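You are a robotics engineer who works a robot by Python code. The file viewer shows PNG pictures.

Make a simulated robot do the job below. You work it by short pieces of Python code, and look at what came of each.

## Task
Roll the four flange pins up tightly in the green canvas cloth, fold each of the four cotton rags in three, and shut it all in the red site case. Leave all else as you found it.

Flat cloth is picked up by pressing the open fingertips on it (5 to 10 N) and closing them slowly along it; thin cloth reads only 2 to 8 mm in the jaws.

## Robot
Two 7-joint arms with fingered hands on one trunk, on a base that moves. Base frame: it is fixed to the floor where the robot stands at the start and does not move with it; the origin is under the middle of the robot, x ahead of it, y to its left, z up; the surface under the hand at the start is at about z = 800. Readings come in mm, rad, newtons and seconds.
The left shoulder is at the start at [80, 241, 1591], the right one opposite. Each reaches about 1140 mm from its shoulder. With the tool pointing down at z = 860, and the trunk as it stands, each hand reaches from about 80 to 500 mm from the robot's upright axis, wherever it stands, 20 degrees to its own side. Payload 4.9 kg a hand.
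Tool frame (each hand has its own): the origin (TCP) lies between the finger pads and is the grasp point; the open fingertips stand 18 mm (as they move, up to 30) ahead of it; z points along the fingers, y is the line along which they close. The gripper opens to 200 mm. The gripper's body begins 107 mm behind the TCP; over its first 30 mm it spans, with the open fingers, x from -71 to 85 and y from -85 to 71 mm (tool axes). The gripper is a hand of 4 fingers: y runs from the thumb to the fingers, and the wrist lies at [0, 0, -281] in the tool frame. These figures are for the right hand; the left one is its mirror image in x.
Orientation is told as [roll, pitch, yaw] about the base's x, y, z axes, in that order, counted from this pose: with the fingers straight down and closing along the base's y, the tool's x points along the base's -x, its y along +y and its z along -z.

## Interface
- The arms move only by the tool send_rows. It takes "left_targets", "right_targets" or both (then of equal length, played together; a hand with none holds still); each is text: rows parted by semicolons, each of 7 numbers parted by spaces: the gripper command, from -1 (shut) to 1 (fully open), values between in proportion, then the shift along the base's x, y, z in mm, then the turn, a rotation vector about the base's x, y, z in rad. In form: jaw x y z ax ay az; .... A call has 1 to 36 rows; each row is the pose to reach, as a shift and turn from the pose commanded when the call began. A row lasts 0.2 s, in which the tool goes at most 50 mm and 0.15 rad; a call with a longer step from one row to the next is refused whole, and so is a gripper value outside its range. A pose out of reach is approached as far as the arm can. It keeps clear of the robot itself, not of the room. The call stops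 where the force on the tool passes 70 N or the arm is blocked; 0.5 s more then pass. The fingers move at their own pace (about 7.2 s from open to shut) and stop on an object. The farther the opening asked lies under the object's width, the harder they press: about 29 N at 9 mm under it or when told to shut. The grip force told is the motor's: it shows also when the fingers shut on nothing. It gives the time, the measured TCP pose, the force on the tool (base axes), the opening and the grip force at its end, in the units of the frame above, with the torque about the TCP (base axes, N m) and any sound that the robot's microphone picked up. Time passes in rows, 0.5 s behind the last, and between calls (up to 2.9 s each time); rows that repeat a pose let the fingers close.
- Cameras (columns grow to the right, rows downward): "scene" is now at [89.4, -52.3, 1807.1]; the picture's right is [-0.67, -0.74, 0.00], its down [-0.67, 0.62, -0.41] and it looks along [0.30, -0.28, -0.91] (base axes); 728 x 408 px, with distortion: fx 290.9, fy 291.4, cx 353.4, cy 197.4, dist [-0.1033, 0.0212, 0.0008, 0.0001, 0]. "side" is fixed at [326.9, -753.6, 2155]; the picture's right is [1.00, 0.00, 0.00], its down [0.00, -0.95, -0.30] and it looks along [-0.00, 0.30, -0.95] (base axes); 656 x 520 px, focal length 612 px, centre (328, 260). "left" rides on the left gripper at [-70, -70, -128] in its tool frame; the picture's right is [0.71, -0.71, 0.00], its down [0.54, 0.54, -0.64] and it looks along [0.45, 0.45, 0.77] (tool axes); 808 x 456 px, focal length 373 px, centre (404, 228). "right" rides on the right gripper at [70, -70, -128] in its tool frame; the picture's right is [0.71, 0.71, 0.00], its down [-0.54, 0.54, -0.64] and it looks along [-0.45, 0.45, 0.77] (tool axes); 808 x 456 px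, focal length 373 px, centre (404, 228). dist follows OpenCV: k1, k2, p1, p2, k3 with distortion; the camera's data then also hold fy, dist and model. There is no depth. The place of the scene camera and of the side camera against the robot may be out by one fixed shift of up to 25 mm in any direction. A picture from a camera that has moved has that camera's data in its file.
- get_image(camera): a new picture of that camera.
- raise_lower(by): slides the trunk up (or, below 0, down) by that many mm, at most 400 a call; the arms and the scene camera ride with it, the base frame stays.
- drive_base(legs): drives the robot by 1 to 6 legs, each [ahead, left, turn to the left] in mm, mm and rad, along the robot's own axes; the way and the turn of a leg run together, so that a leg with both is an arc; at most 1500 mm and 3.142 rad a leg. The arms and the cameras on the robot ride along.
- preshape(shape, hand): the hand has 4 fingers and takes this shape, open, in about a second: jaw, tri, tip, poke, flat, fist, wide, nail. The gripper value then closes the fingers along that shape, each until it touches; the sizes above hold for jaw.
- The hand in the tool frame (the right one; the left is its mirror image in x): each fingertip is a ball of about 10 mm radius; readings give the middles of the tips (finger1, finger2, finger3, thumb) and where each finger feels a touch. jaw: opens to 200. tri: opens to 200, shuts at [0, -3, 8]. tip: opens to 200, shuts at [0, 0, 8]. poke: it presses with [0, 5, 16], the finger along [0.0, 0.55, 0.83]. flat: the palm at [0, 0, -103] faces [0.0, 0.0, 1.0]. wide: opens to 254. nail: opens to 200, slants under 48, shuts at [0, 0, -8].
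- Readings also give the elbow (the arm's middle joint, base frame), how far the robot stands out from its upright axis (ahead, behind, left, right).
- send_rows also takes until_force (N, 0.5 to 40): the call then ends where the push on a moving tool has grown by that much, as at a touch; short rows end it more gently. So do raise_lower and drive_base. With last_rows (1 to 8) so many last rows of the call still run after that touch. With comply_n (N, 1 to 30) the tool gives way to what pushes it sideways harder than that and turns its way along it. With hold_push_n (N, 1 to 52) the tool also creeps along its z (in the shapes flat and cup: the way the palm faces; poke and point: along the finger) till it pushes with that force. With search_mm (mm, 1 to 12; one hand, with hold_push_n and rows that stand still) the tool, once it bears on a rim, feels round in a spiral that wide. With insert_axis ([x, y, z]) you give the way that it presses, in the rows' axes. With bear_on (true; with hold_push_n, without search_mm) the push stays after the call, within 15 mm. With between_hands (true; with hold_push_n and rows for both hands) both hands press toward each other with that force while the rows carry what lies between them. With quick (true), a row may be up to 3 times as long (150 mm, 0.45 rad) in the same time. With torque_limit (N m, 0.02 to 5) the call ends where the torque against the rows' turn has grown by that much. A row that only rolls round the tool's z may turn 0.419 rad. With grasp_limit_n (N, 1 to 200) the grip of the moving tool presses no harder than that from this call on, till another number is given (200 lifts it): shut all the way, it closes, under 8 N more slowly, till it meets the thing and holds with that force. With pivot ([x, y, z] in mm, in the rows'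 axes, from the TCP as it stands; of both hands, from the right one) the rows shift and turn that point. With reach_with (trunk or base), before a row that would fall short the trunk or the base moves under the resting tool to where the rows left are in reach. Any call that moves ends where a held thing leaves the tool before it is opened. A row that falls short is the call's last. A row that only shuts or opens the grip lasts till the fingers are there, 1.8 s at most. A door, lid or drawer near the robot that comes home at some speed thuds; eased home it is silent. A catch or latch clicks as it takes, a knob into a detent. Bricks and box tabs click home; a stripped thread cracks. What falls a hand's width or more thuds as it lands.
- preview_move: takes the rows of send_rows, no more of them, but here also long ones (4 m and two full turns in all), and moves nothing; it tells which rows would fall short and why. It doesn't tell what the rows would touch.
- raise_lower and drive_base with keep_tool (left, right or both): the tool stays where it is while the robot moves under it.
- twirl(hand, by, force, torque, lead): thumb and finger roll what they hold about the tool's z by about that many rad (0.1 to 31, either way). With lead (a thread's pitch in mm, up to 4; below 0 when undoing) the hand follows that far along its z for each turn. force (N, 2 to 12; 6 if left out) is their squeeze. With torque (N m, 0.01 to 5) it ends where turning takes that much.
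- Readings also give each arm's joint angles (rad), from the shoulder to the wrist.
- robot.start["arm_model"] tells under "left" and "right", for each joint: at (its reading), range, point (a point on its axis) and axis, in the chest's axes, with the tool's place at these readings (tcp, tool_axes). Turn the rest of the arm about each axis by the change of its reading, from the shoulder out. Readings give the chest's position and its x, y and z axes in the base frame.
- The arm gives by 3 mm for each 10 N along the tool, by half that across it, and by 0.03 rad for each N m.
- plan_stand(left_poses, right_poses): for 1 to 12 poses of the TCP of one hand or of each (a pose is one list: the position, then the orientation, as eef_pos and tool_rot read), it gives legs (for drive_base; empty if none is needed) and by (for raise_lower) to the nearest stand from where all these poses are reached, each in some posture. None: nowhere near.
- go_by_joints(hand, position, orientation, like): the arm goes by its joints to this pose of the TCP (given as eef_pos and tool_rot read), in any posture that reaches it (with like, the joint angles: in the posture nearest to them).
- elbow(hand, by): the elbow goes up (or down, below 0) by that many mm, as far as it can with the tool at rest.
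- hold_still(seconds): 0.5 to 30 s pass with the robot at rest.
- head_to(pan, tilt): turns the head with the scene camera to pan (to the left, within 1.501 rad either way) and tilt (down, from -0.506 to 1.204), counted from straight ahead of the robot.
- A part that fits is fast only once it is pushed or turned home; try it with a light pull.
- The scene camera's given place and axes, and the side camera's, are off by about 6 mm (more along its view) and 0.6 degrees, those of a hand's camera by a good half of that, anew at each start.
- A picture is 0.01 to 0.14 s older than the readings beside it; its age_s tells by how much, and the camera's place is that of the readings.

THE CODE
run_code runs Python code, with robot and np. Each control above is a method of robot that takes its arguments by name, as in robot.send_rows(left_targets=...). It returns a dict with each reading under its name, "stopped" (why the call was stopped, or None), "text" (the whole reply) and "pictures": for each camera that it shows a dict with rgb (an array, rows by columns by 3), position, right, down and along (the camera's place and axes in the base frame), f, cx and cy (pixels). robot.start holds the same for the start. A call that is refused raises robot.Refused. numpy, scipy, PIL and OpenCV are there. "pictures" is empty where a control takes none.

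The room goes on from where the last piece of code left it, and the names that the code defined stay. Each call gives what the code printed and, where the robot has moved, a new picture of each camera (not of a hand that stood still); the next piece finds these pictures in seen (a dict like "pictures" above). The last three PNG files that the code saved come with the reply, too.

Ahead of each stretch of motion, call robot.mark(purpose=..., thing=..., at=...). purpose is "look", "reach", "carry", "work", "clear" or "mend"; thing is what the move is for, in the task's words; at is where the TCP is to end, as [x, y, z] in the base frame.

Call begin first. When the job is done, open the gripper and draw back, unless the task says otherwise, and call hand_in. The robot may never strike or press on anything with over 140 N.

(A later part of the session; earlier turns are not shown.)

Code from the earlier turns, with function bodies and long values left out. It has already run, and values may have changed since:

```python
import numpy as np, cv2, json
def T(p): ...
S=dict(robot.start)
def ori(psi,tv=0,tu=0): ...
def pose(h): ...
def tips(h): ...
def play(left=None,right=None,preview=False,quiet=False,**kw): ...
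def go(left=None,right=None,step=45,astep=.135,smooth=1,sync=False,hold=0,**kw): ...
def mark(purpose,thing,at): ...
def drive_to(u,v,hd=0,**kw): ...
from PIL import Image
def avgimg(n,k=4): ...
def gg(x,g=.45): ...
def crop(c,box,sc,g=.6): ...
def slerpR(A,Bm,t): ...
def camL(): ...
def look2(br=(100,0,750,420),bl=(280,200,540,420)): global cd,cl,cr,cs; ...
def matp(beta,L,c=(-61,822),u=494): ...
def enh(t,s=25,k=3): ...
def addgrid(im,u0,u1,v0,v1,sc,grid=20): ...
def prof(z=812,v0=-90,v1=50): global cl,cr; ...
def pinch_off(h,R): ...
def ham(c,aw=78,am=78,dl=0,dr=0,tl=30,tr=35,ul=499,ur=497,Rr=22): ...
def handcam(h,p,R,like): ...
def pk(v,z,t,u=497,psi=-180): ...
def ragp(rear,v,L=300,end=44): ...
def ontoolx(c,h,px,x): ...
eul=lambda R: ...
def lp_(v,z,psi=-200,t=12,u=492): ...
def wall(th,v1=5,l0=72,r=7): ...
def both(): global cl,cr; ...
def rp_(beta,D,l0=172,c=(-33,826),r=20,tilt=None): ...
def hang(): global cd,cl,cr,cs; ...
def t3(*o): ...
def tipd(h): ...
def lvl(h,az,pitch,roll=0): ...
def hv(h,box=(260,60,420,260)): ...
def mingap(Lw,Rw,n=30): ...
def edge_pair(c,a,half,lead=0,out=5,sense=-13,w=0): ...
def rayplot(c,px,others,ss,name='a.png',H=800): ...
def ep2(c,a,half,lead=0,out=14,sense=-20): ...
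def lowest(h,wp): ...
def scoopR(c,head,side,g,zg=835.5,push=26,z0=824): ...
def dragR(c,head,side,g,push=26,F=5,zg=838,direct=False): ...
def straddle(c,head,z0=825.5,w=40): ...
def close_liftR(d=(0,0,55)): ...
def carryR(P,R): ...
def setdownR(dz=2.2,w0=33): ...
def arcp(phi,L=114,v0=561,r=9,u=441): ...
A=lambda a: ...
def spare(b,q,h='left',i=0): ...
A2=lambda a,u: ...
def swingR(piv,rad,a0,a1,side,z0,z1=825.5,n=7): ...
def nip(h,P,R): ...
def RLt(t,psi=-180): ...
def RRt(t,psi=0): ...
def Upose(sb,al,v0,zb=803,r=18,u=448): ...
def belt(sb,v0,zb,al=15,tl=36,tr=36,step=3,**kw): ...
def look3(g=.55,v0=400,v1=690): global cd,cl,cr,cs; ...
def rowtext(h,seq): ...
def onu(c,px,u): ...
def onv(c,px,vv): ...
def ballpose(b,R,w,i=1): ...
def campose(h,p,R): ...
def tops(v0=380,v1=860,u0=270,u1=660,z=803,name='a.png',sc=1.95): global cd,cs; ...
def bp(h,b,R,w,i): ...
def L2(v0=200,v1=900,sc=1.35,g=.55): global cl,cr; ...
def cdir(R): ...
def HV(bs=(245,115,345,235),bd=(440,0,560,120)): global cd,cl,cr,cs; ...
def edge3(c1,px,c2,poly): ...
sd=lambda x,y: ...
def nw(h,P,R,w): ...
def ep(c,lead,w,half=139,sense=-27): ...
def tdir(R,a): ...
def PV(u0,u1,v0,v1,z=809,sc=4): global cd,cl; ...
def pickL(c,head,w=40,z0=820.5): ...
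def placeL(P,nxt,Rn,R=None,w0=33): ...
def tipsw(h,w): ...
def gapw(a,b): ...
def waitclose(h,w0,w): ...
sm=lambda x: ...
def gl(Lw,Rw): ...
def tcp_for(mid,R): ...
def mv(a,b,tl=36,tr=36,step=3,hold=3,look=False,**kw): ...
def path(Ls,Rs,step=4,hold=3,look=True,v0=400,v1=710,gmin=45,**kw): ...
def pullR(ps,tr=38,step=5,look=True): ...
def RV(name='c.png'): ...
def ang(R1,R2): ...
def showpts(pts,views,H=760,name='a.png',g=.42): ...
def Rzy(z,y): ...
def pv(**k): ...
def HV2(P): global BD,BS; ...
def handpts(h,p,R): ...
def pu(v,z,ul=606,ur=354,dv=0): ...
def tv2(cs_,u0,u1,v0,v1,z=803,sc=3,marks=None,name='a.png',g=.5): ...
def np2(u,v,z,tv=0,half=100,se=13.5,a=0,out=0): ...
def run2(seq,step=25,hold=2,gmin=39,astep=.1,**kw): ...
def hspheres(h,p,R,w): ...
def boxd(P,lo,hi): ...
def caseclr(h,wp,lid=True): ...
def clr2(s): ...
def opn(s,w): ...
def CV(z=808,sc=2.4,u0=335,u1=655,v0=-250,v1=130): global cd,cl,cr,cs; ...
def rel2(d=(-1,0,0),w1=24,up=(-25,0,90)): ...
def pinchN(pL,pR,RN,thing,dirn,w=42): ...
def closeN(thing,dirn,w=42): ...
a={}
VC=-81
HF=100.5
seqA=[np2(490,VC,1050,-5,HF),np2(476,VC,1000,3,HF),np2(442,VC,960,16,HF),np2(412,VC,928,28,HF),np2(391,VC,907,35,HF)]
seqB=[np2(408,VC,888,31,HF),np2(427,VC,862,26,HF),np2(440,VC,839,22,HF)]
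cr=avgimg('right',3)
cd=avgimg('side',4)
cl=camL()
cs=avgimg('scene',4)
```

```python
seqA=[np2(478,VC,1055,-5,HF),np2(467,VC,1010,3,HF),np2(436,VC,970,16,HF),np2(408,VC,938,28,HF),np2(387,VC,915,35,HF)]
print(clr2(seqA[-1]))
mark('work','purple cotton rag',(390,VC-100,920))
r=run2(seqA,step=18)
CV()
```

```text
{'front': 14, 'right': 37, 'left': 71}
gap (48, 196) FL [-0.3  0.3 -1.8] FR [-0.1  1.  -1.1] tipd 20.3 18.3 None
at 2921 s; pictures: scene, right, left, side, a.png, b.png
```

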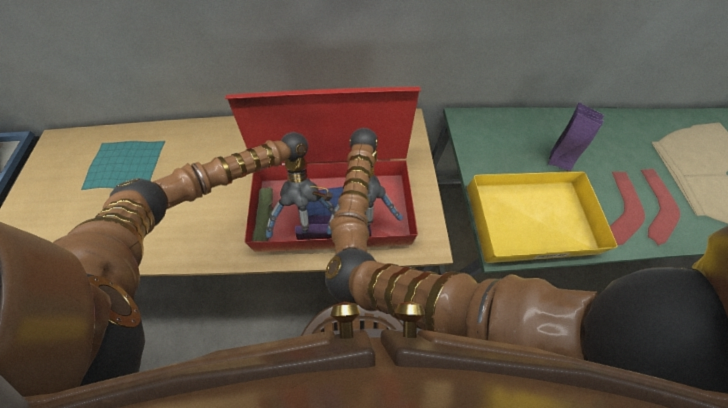

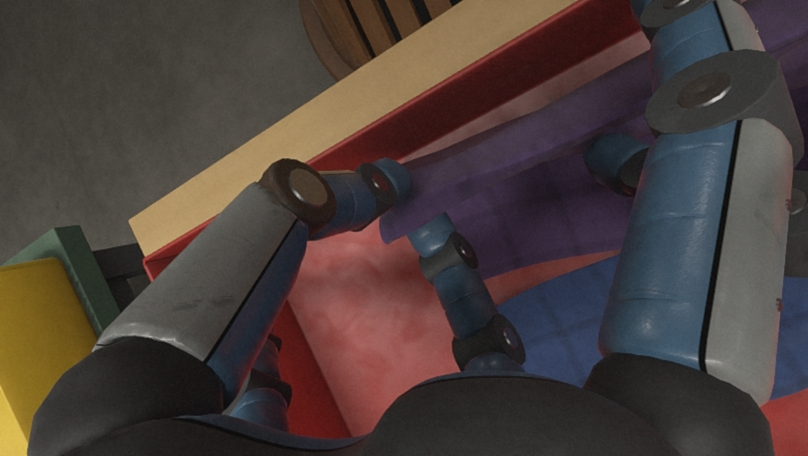

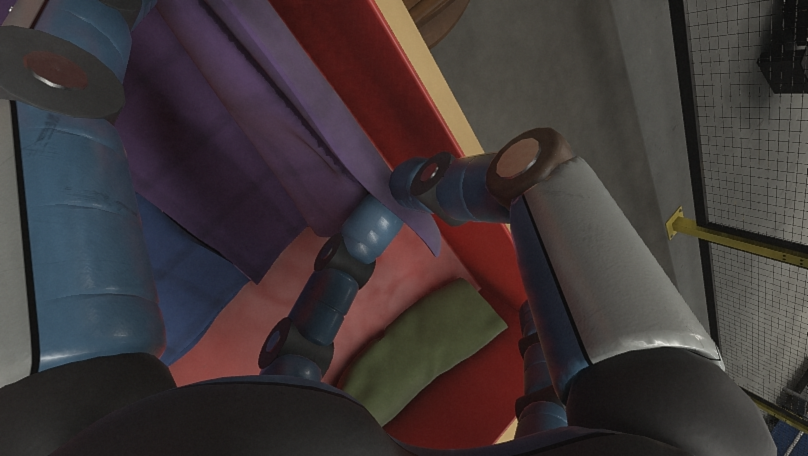

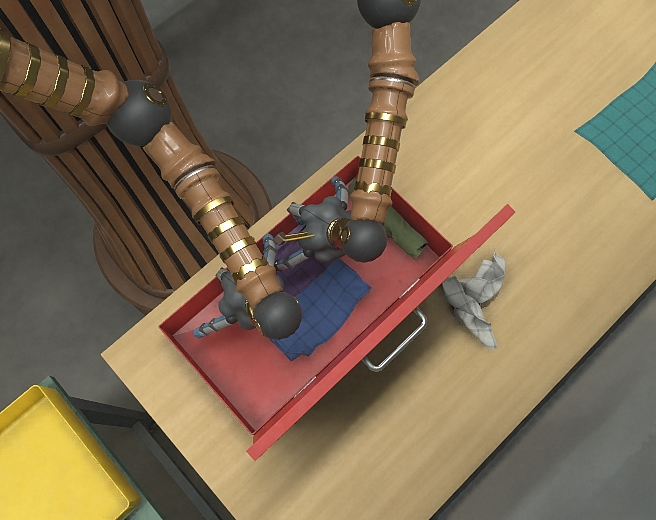

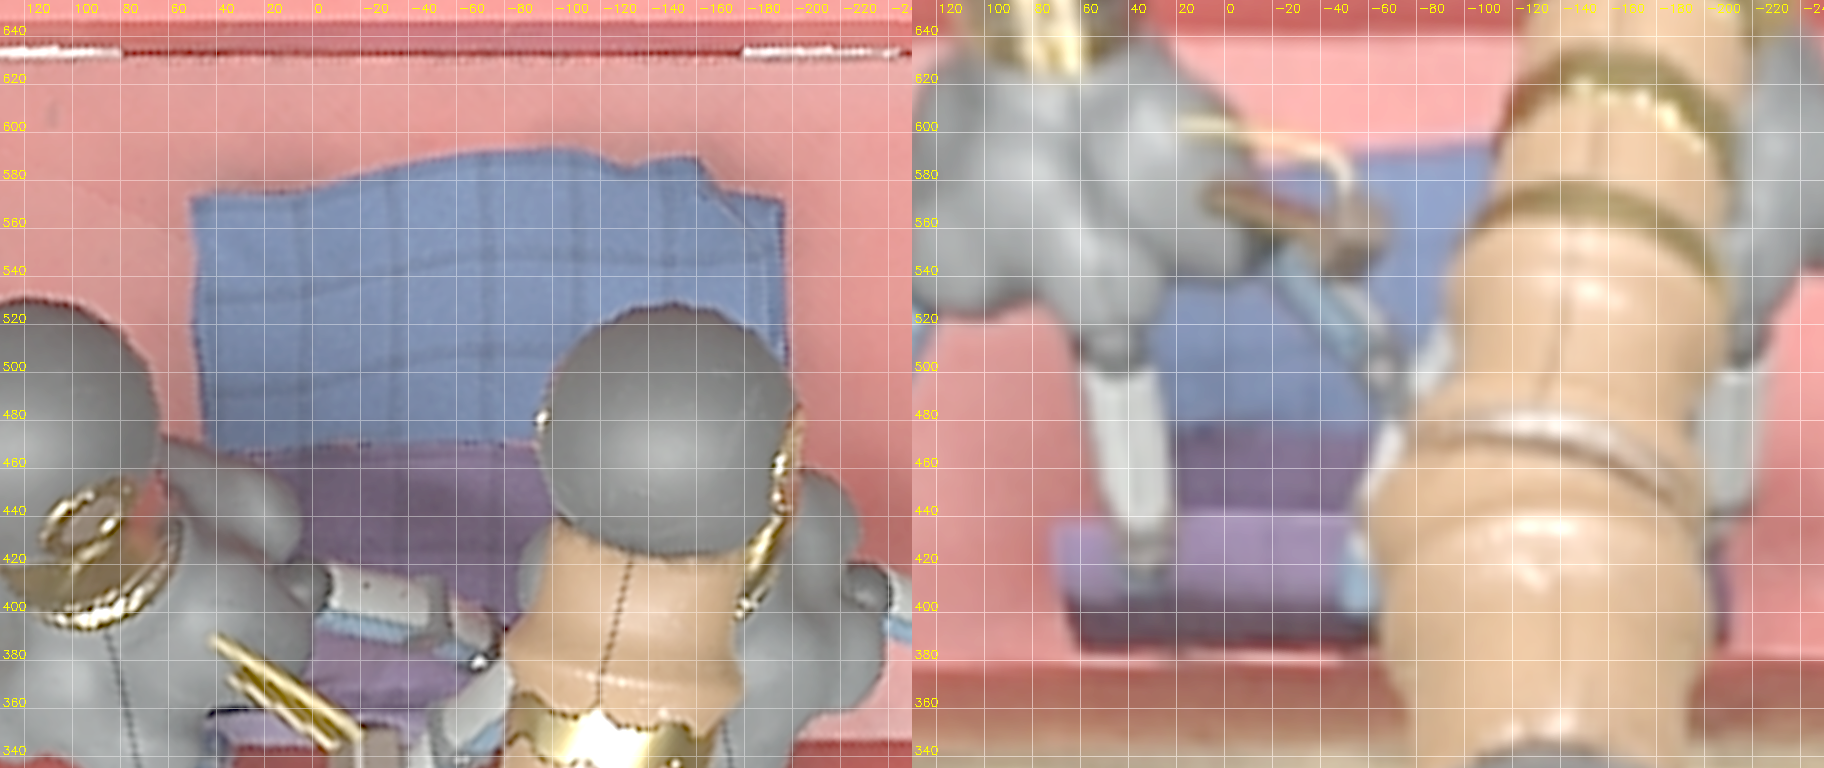

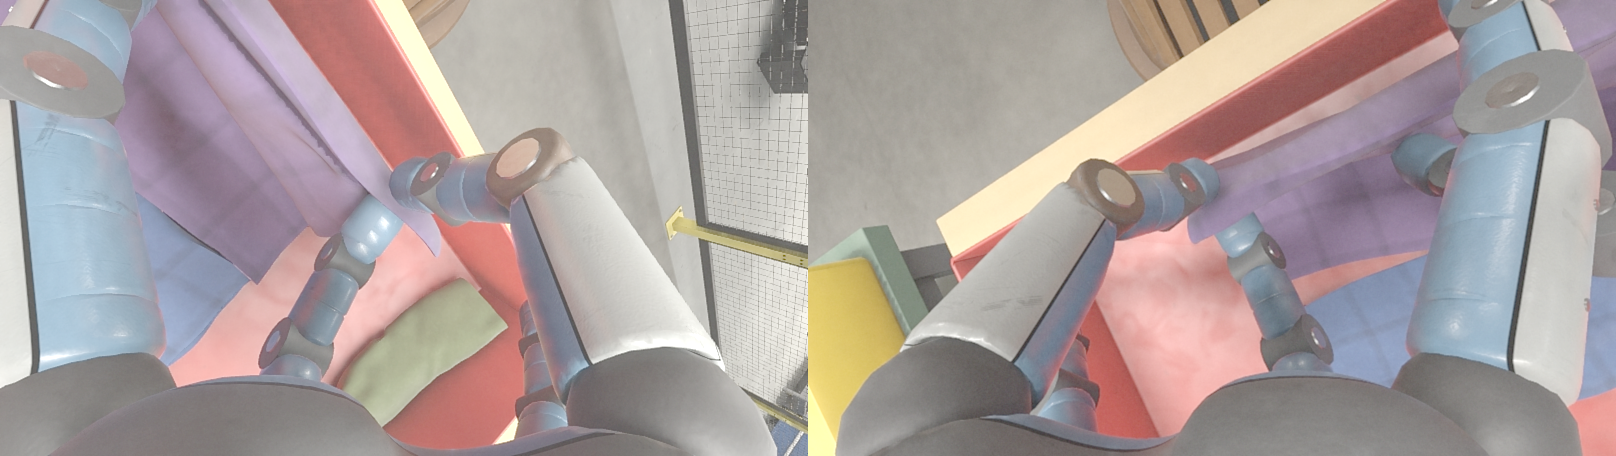

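```python
seqB=[np2(404,VC,893,31,HF),np2(426,VC,865,26,HF),np2(442,VC,839,22,HF)]
mark('work','purple cotton rag',(445,VC-100,845))
r=run2(seqB,step=12)
CV()
```

```text
gap (49, 200) FL [-0.2  0.2 -0.9] FR [-1.3  1.4 -0.6] tipd 20.3 18.3 None
at 2925 s; pictures: scene, right, left, side, a.png, b.png
```

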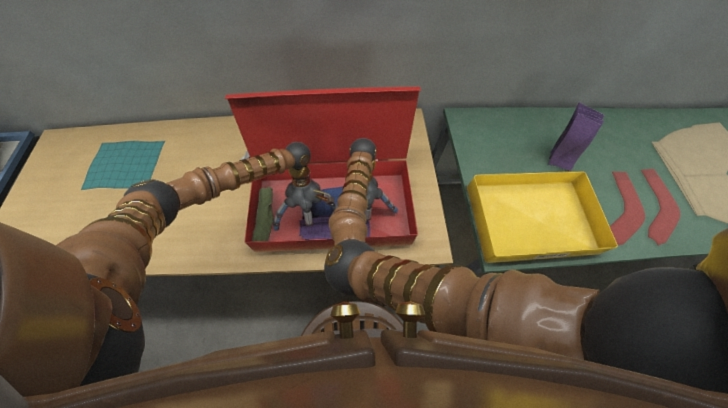

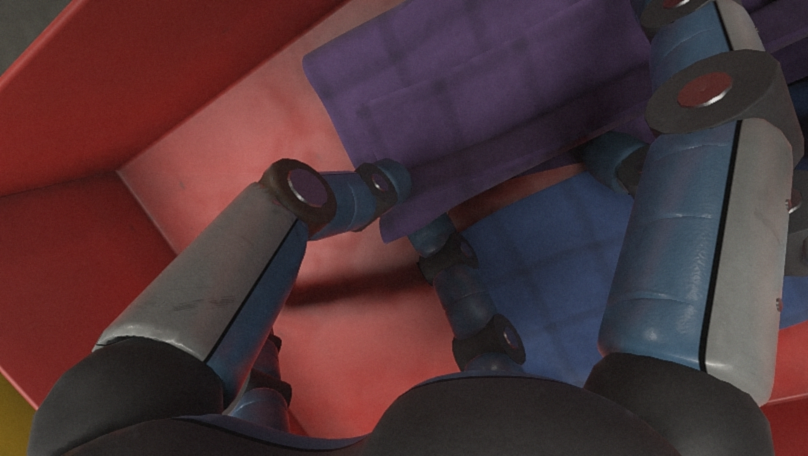

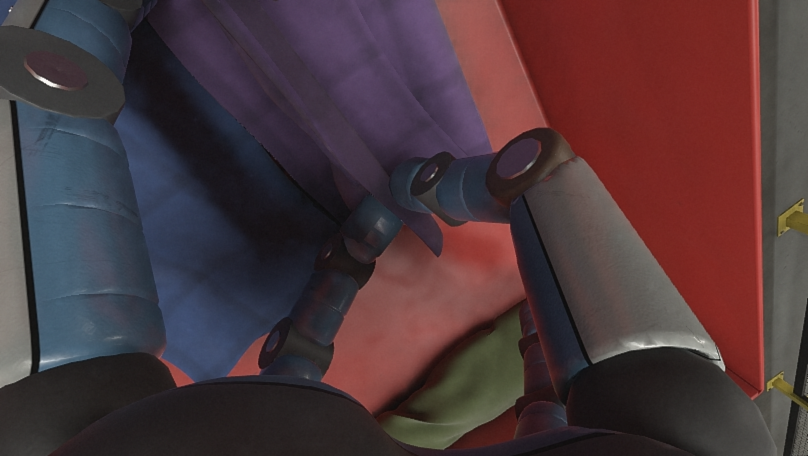

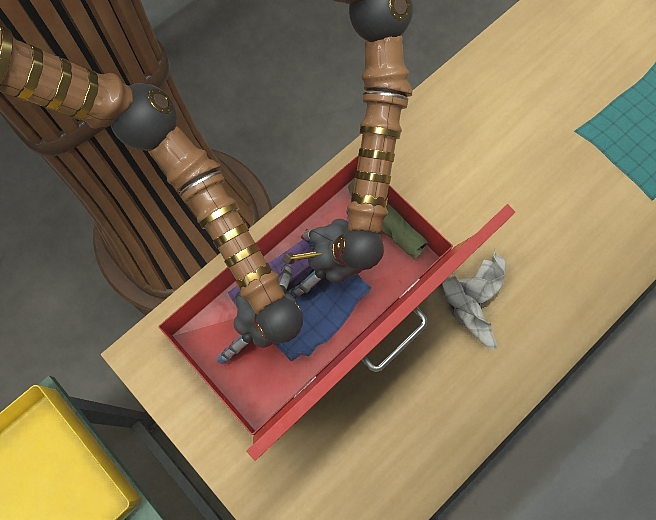

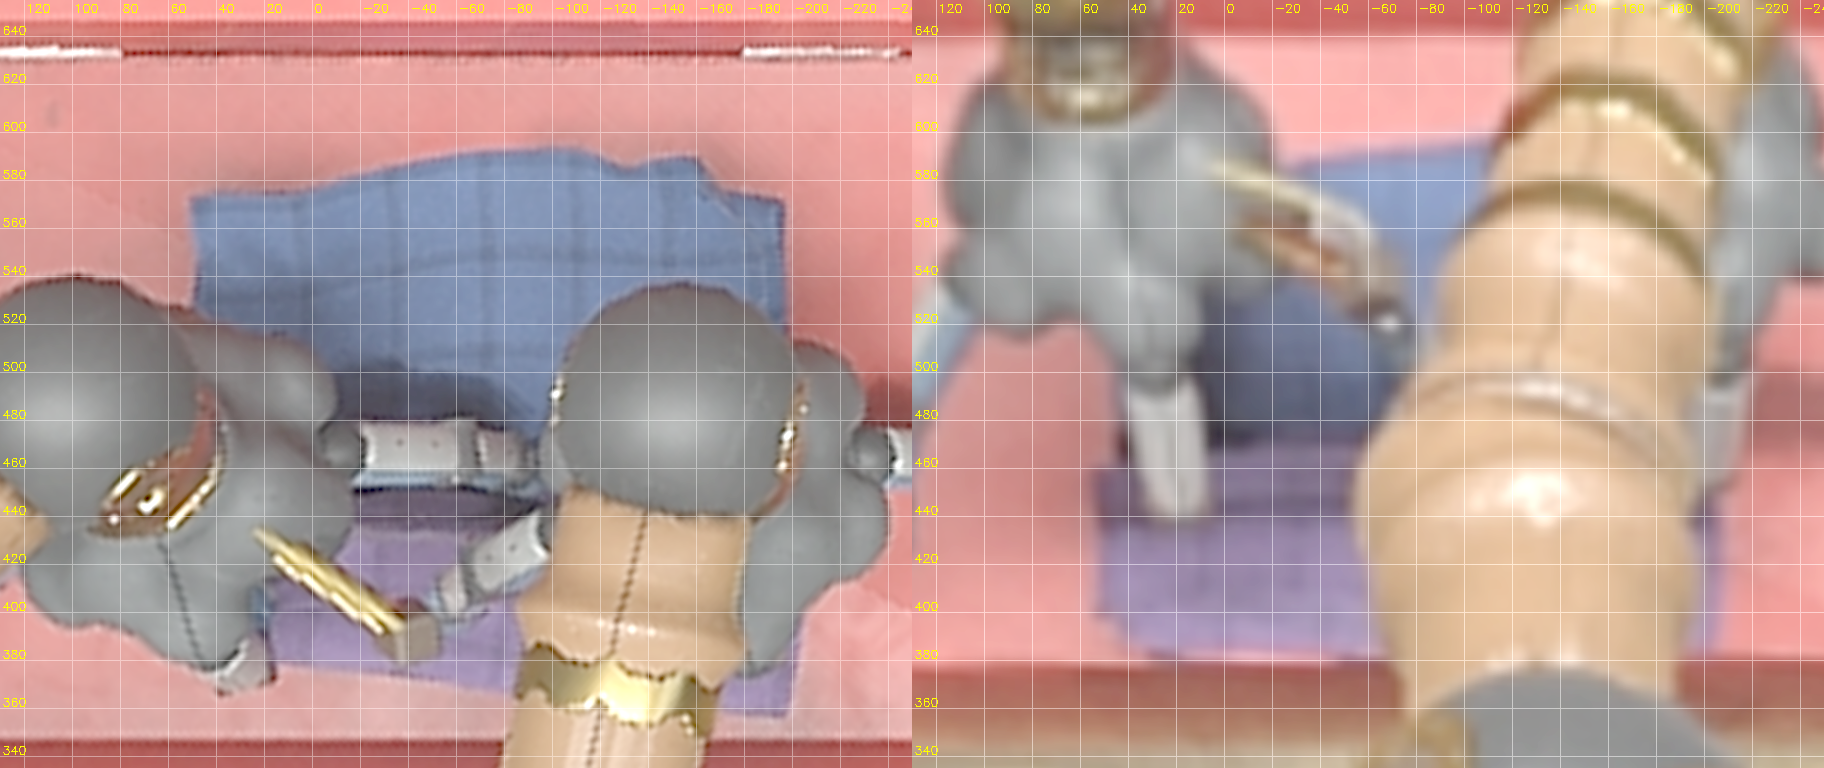

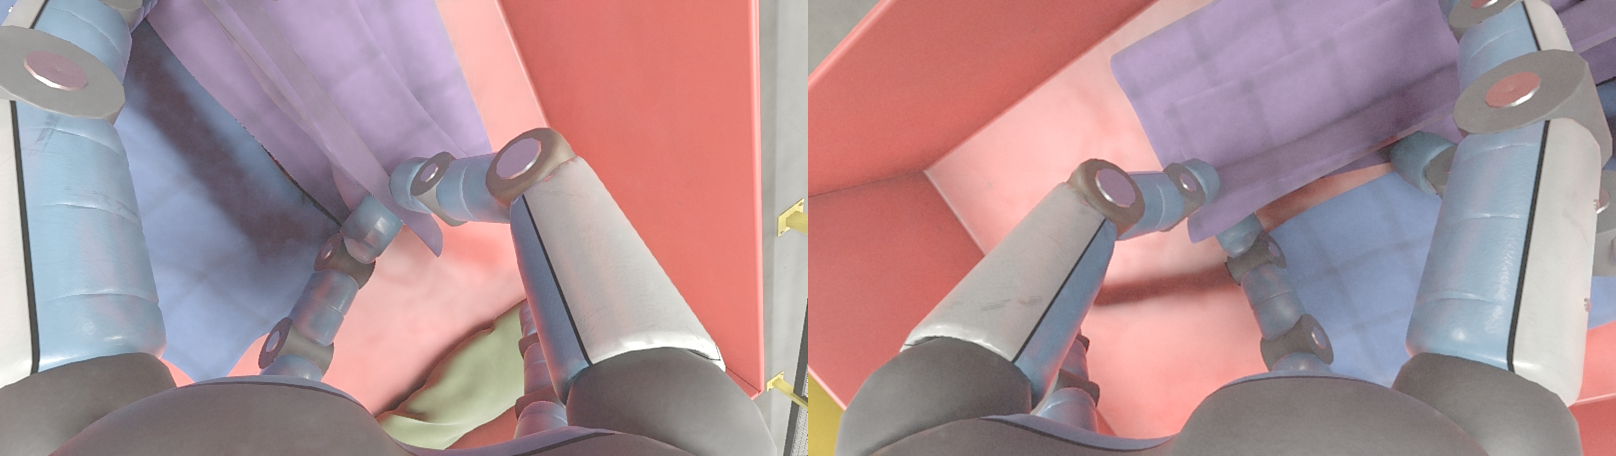

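```python
a={}
for h in ('left','right'):
    p,R=pose(h);p=T(p)
    a[h]=[(p+[s,0,z],R,w) for s,z,w in ((3,0,6),(6,0,12),(10,1,18),(14,2,24),(18,4,28),(24,10,30),(30,24,30),(36,50,30),(40,85,30),(42,120,30),(42,125,30))]
print([clr2((a['left'][i],a['right'][i])) for i in (1,3,4,5,7,9)])
mark('clear','purple cotton rag',(485,VC-100,970))
r=play(**a,quiet=True)
CV()
```

```text
[{'roll': 7, 'right': 10, 'floor': 13}, {'roll': 9, 'right': 10, 'floor': 13}, {'right': 10, 'roll': 11, 'floor': 14}, {'right': 10, 'roll': 17, 'floor': 20}, {'right': 10, 'left': 42, 'lid': 45}, {'skirt': 33, 'right': 49, 'lid': 52}]
at 2927 s; pictures: scene, right, left, side, a.png, b.png
```

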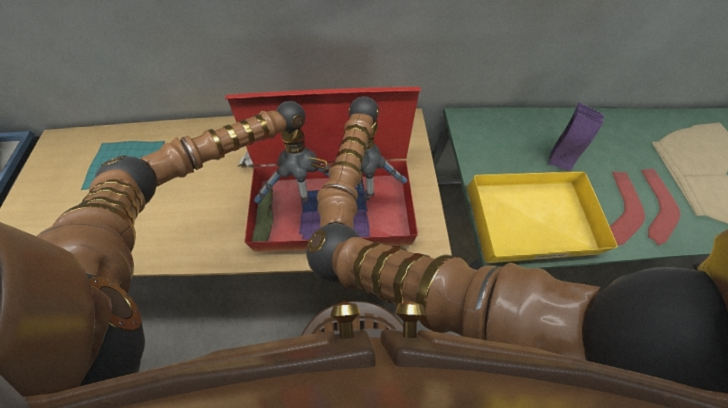

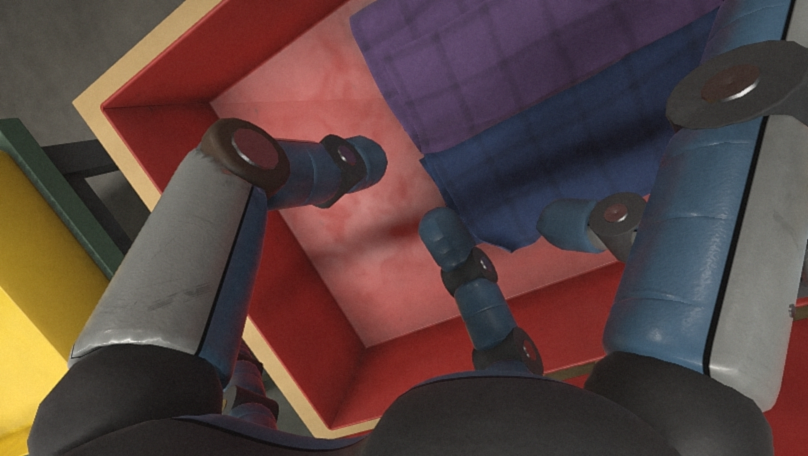

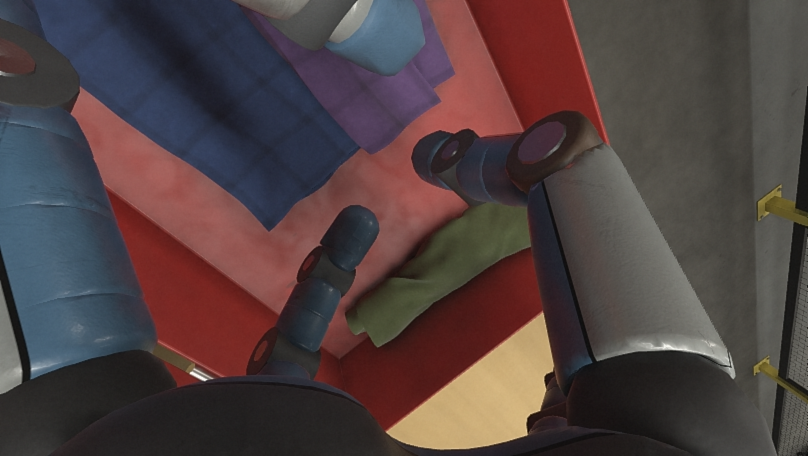

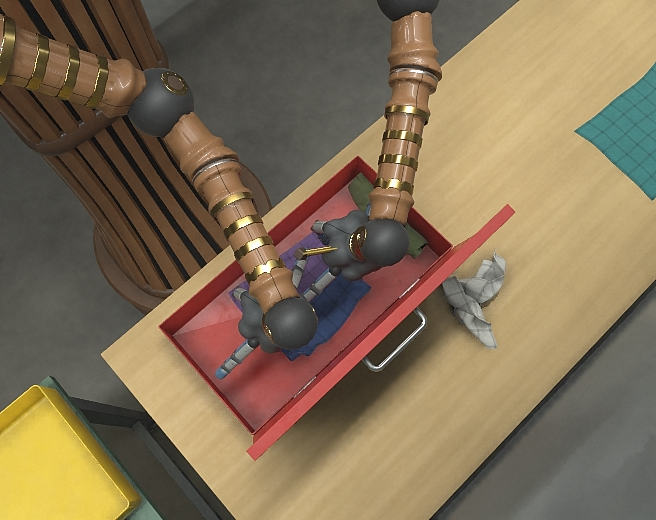

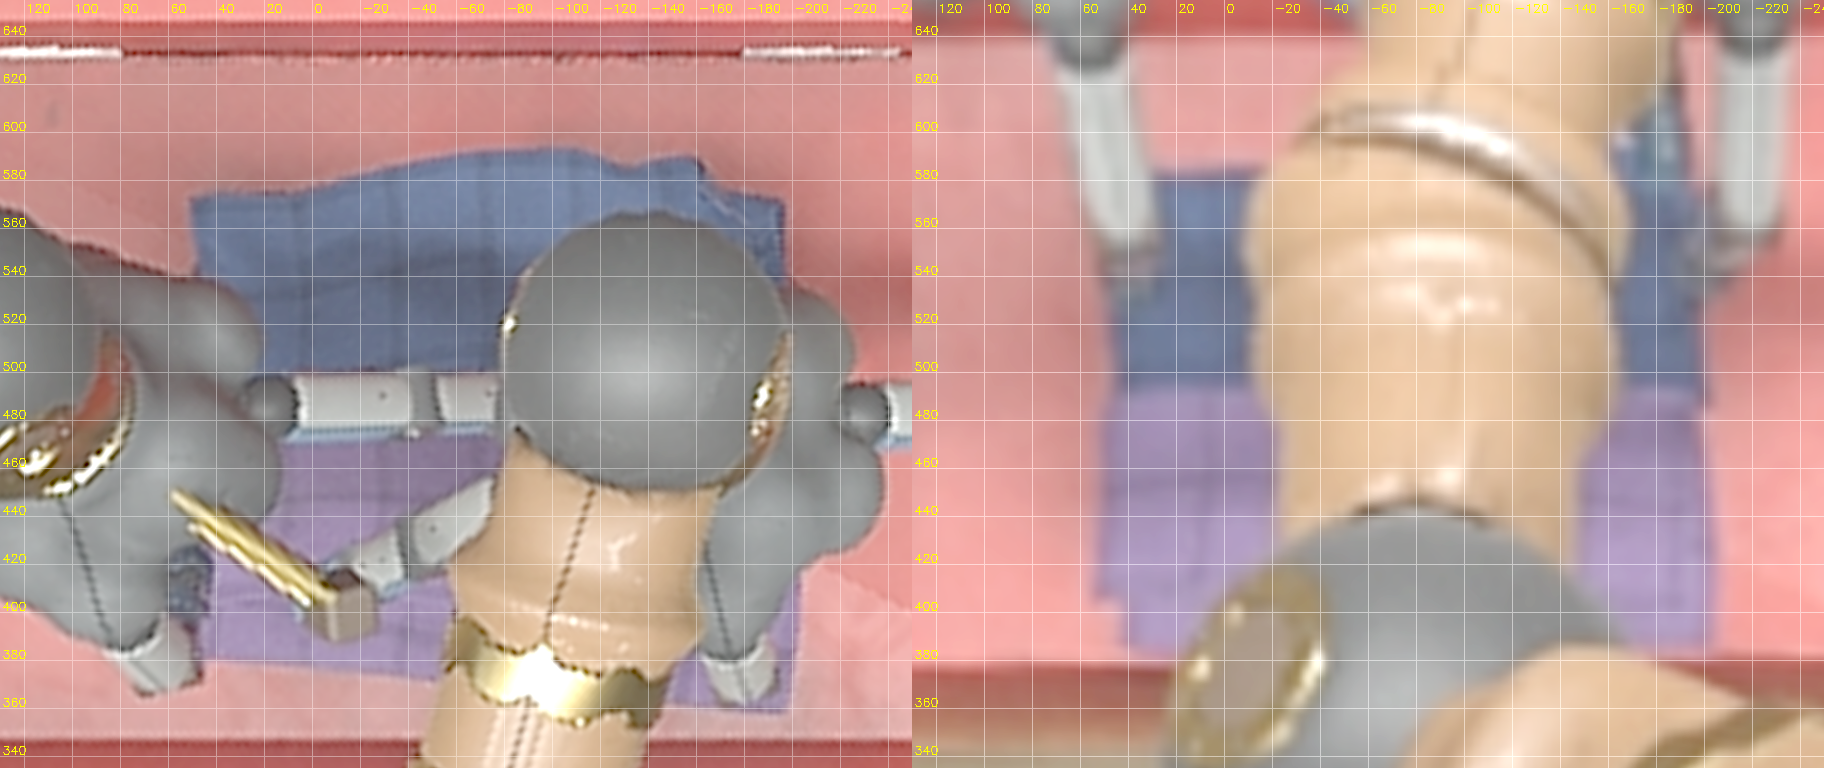

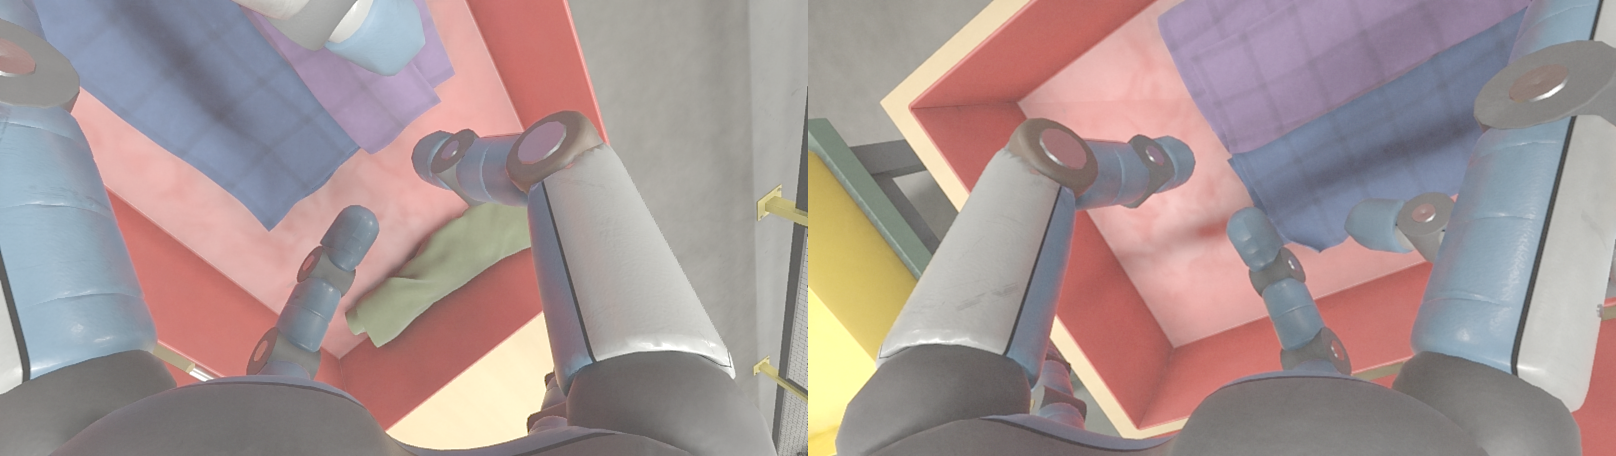

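```python
RU=ori(-166.5,0,0)
Lw=[(np.array([440,90,1000.]),slerpR(pose('left')[1],RU,.25),36),(np.array([420,150,1010.]),RU,42)]
Rw=[(np.array([440,-240,1000.]),slerpR(pose('right')[1],RU,.25),36),(np.array([440,-290,1010.]),RU,42)]
g=mingap(Lw,Rw);s=pv(left=Lw,right=Rw,sync=True);print(min(g),s,clr2((Lw[0],Rw[0])),clr2((Lw[1],Rw[1])),T(np.array(S['right_elbow'])))
assert min(g)[0]>=39 and s=='OK'
mark('reach','teal cotton rag',(470,800,1010))
r=go(left=Lw,right=Rw,sync=True,step=35,astep=.13,quiet=True)
print(T(np.array(S['right_elbow'])),S['right_joint angles'])
cs=avgimg('scene',5);cd=avgimg('side',5);CD1=cd
tv2((cd,cs),335,655,-250,240,z=810,sc=1.9,g=.55)
```

```text
(9, 275) OK {'left': 94, 'right': 97, 'front': 101} {'lid': 66, 'skirt': 75, 'right': 87} [ 182.3 -103.9 1298. ]
Traceback (most recent call last):
  File "code656", line 5, in <module>
    assert min(g)[0]>=39 and s=='OK'
           ^^^^^^^^^^^^^^^^^^^^^^^^^
AssertionError
at 2927 s; pictures: scene, side
```

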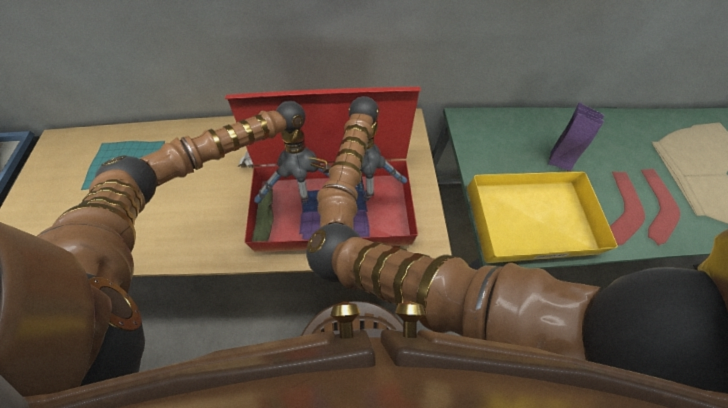

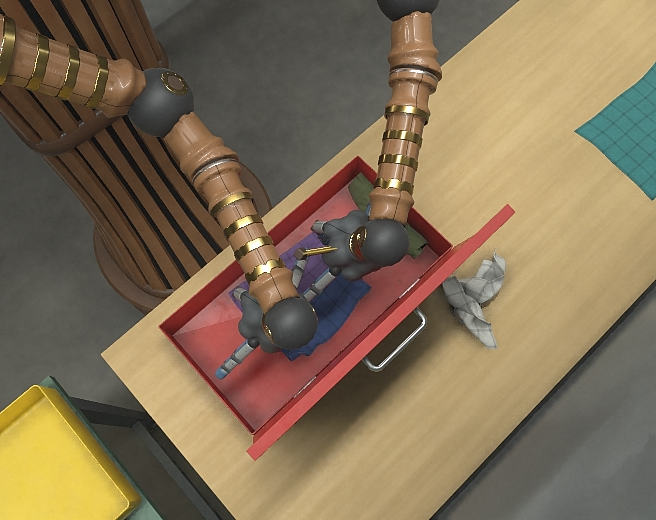

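```python
Rm=ori(-77,8,0)
Lw=[(np.array([445,105,1000.]),Rm,36),(np.array([420,150,1010.]),RU,42)]
Rw=[(np.array([445,-260,1000.]),Rm,36),(np.array([440,-290,1010.]),RU,42)]
g=mingap(Lw,Rw);s=pv(left=Lw,right=Rw,sync=True);print(min(g),s)
assert min(g)[0]>=39 and s=='OK'
mark('reach','teal cotton rag',(470,800,1010))
r=go(left=Lw,right=Rw,sync=True,step=35,astep=.13,quiet=True)
print(T(np.array(S['right_elbow'])),S['right_joint angles'])
cs=avgimg('scene',5);cd=avgimg('side',5);CD1=cd
tv2((cd,cs),335,655,-250,240,z=810,sc=1.9,g=.55)
```

```text
(52, 209) OK
[ 136.4  -18.4 1371. ] [-1.347, 1.072, 1.984, 1.981, -0.942, -1.438, 0.515]
at 2931 s; pictures: scene, right, left, side, a.png
```

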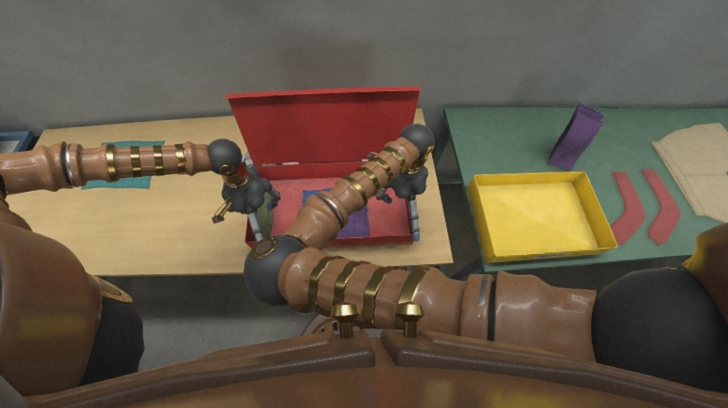

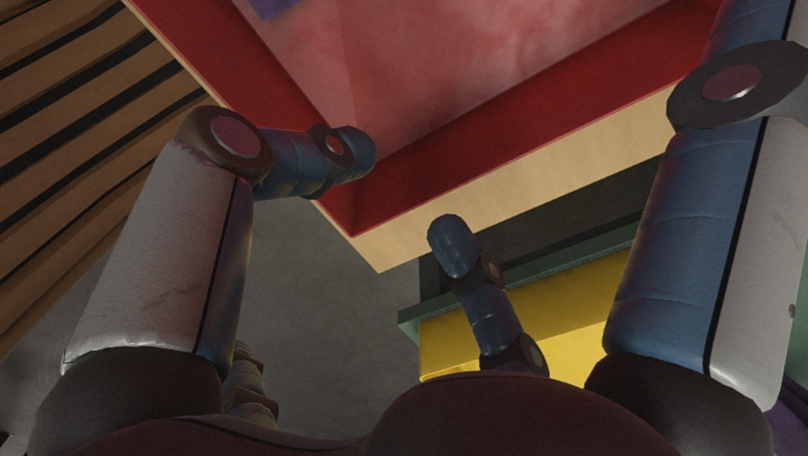

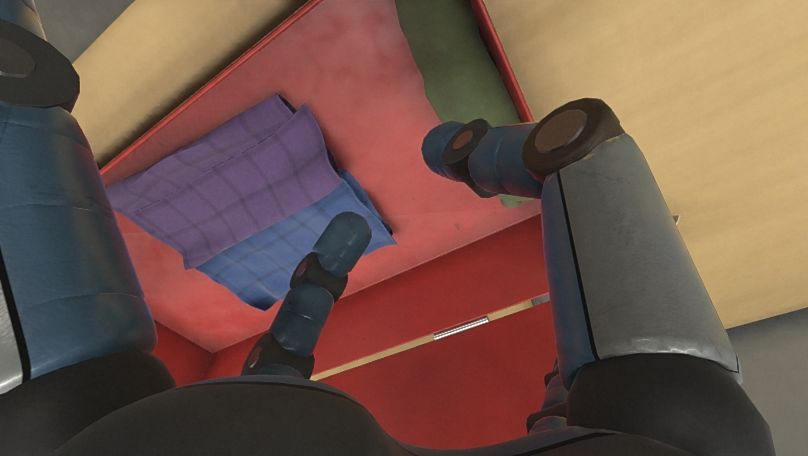

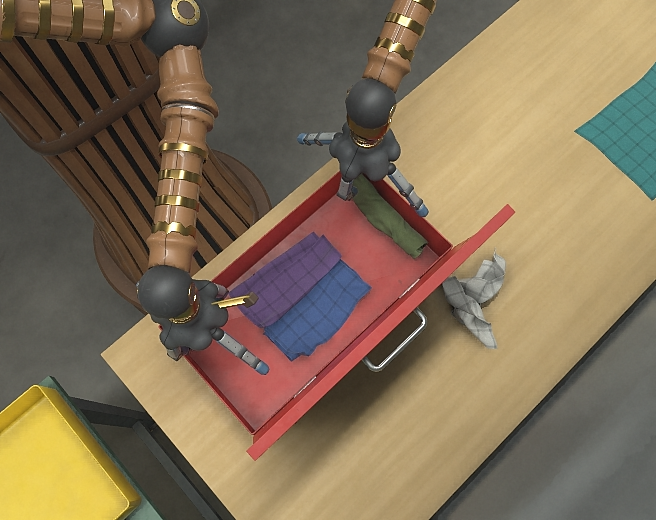

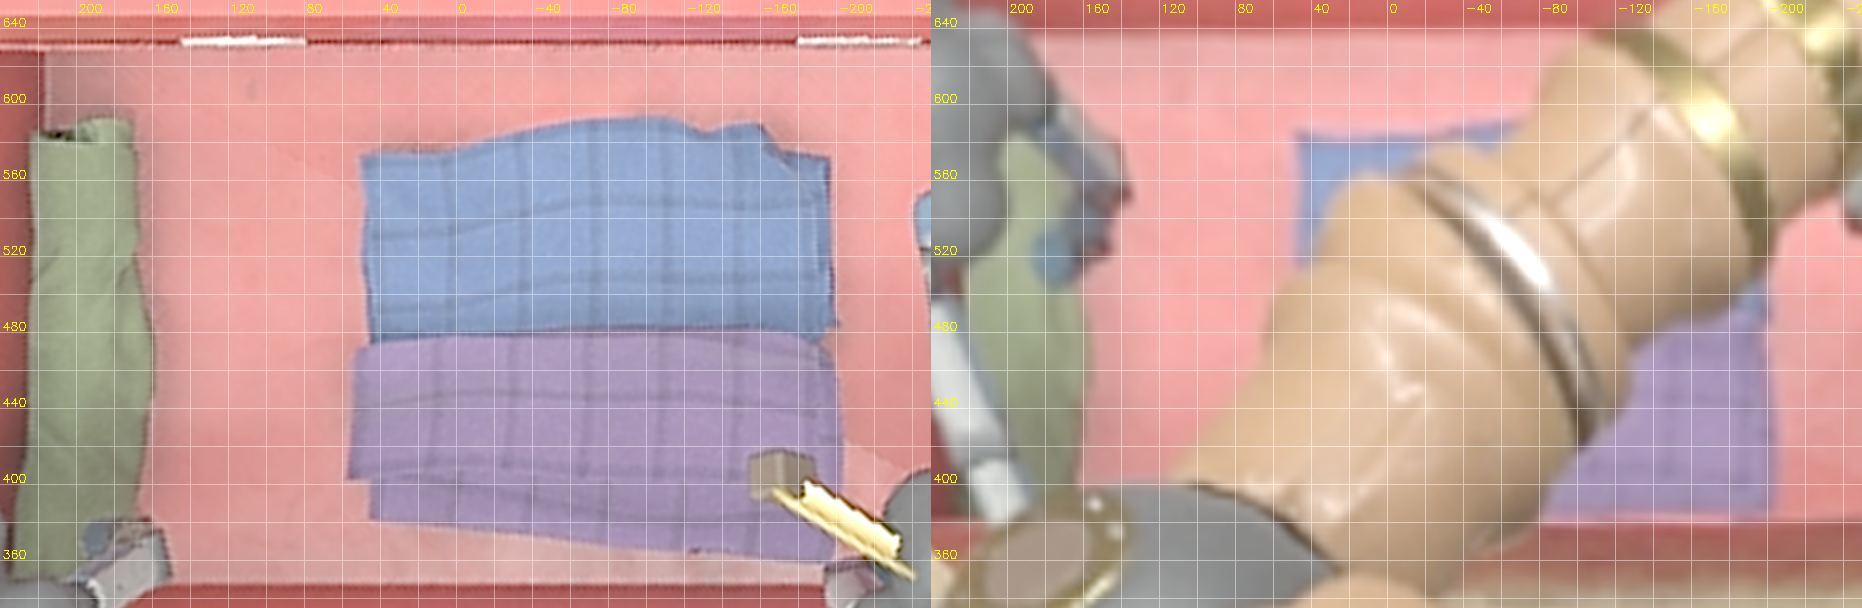

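```python
cl=camL()
Image.fromarray(crop(cl,(230,70,410,260),6,.35)).save('a.png')
Image.fromarray(crop(cl,(90,70,410,320),4,.35)).save('b.png')
tv2((cd,),340,500,-220,70,z=812,sc=6,g=.45,name='c.png')
```

```text
at 2931 s; pictures: a.png, b.png, c.png
```

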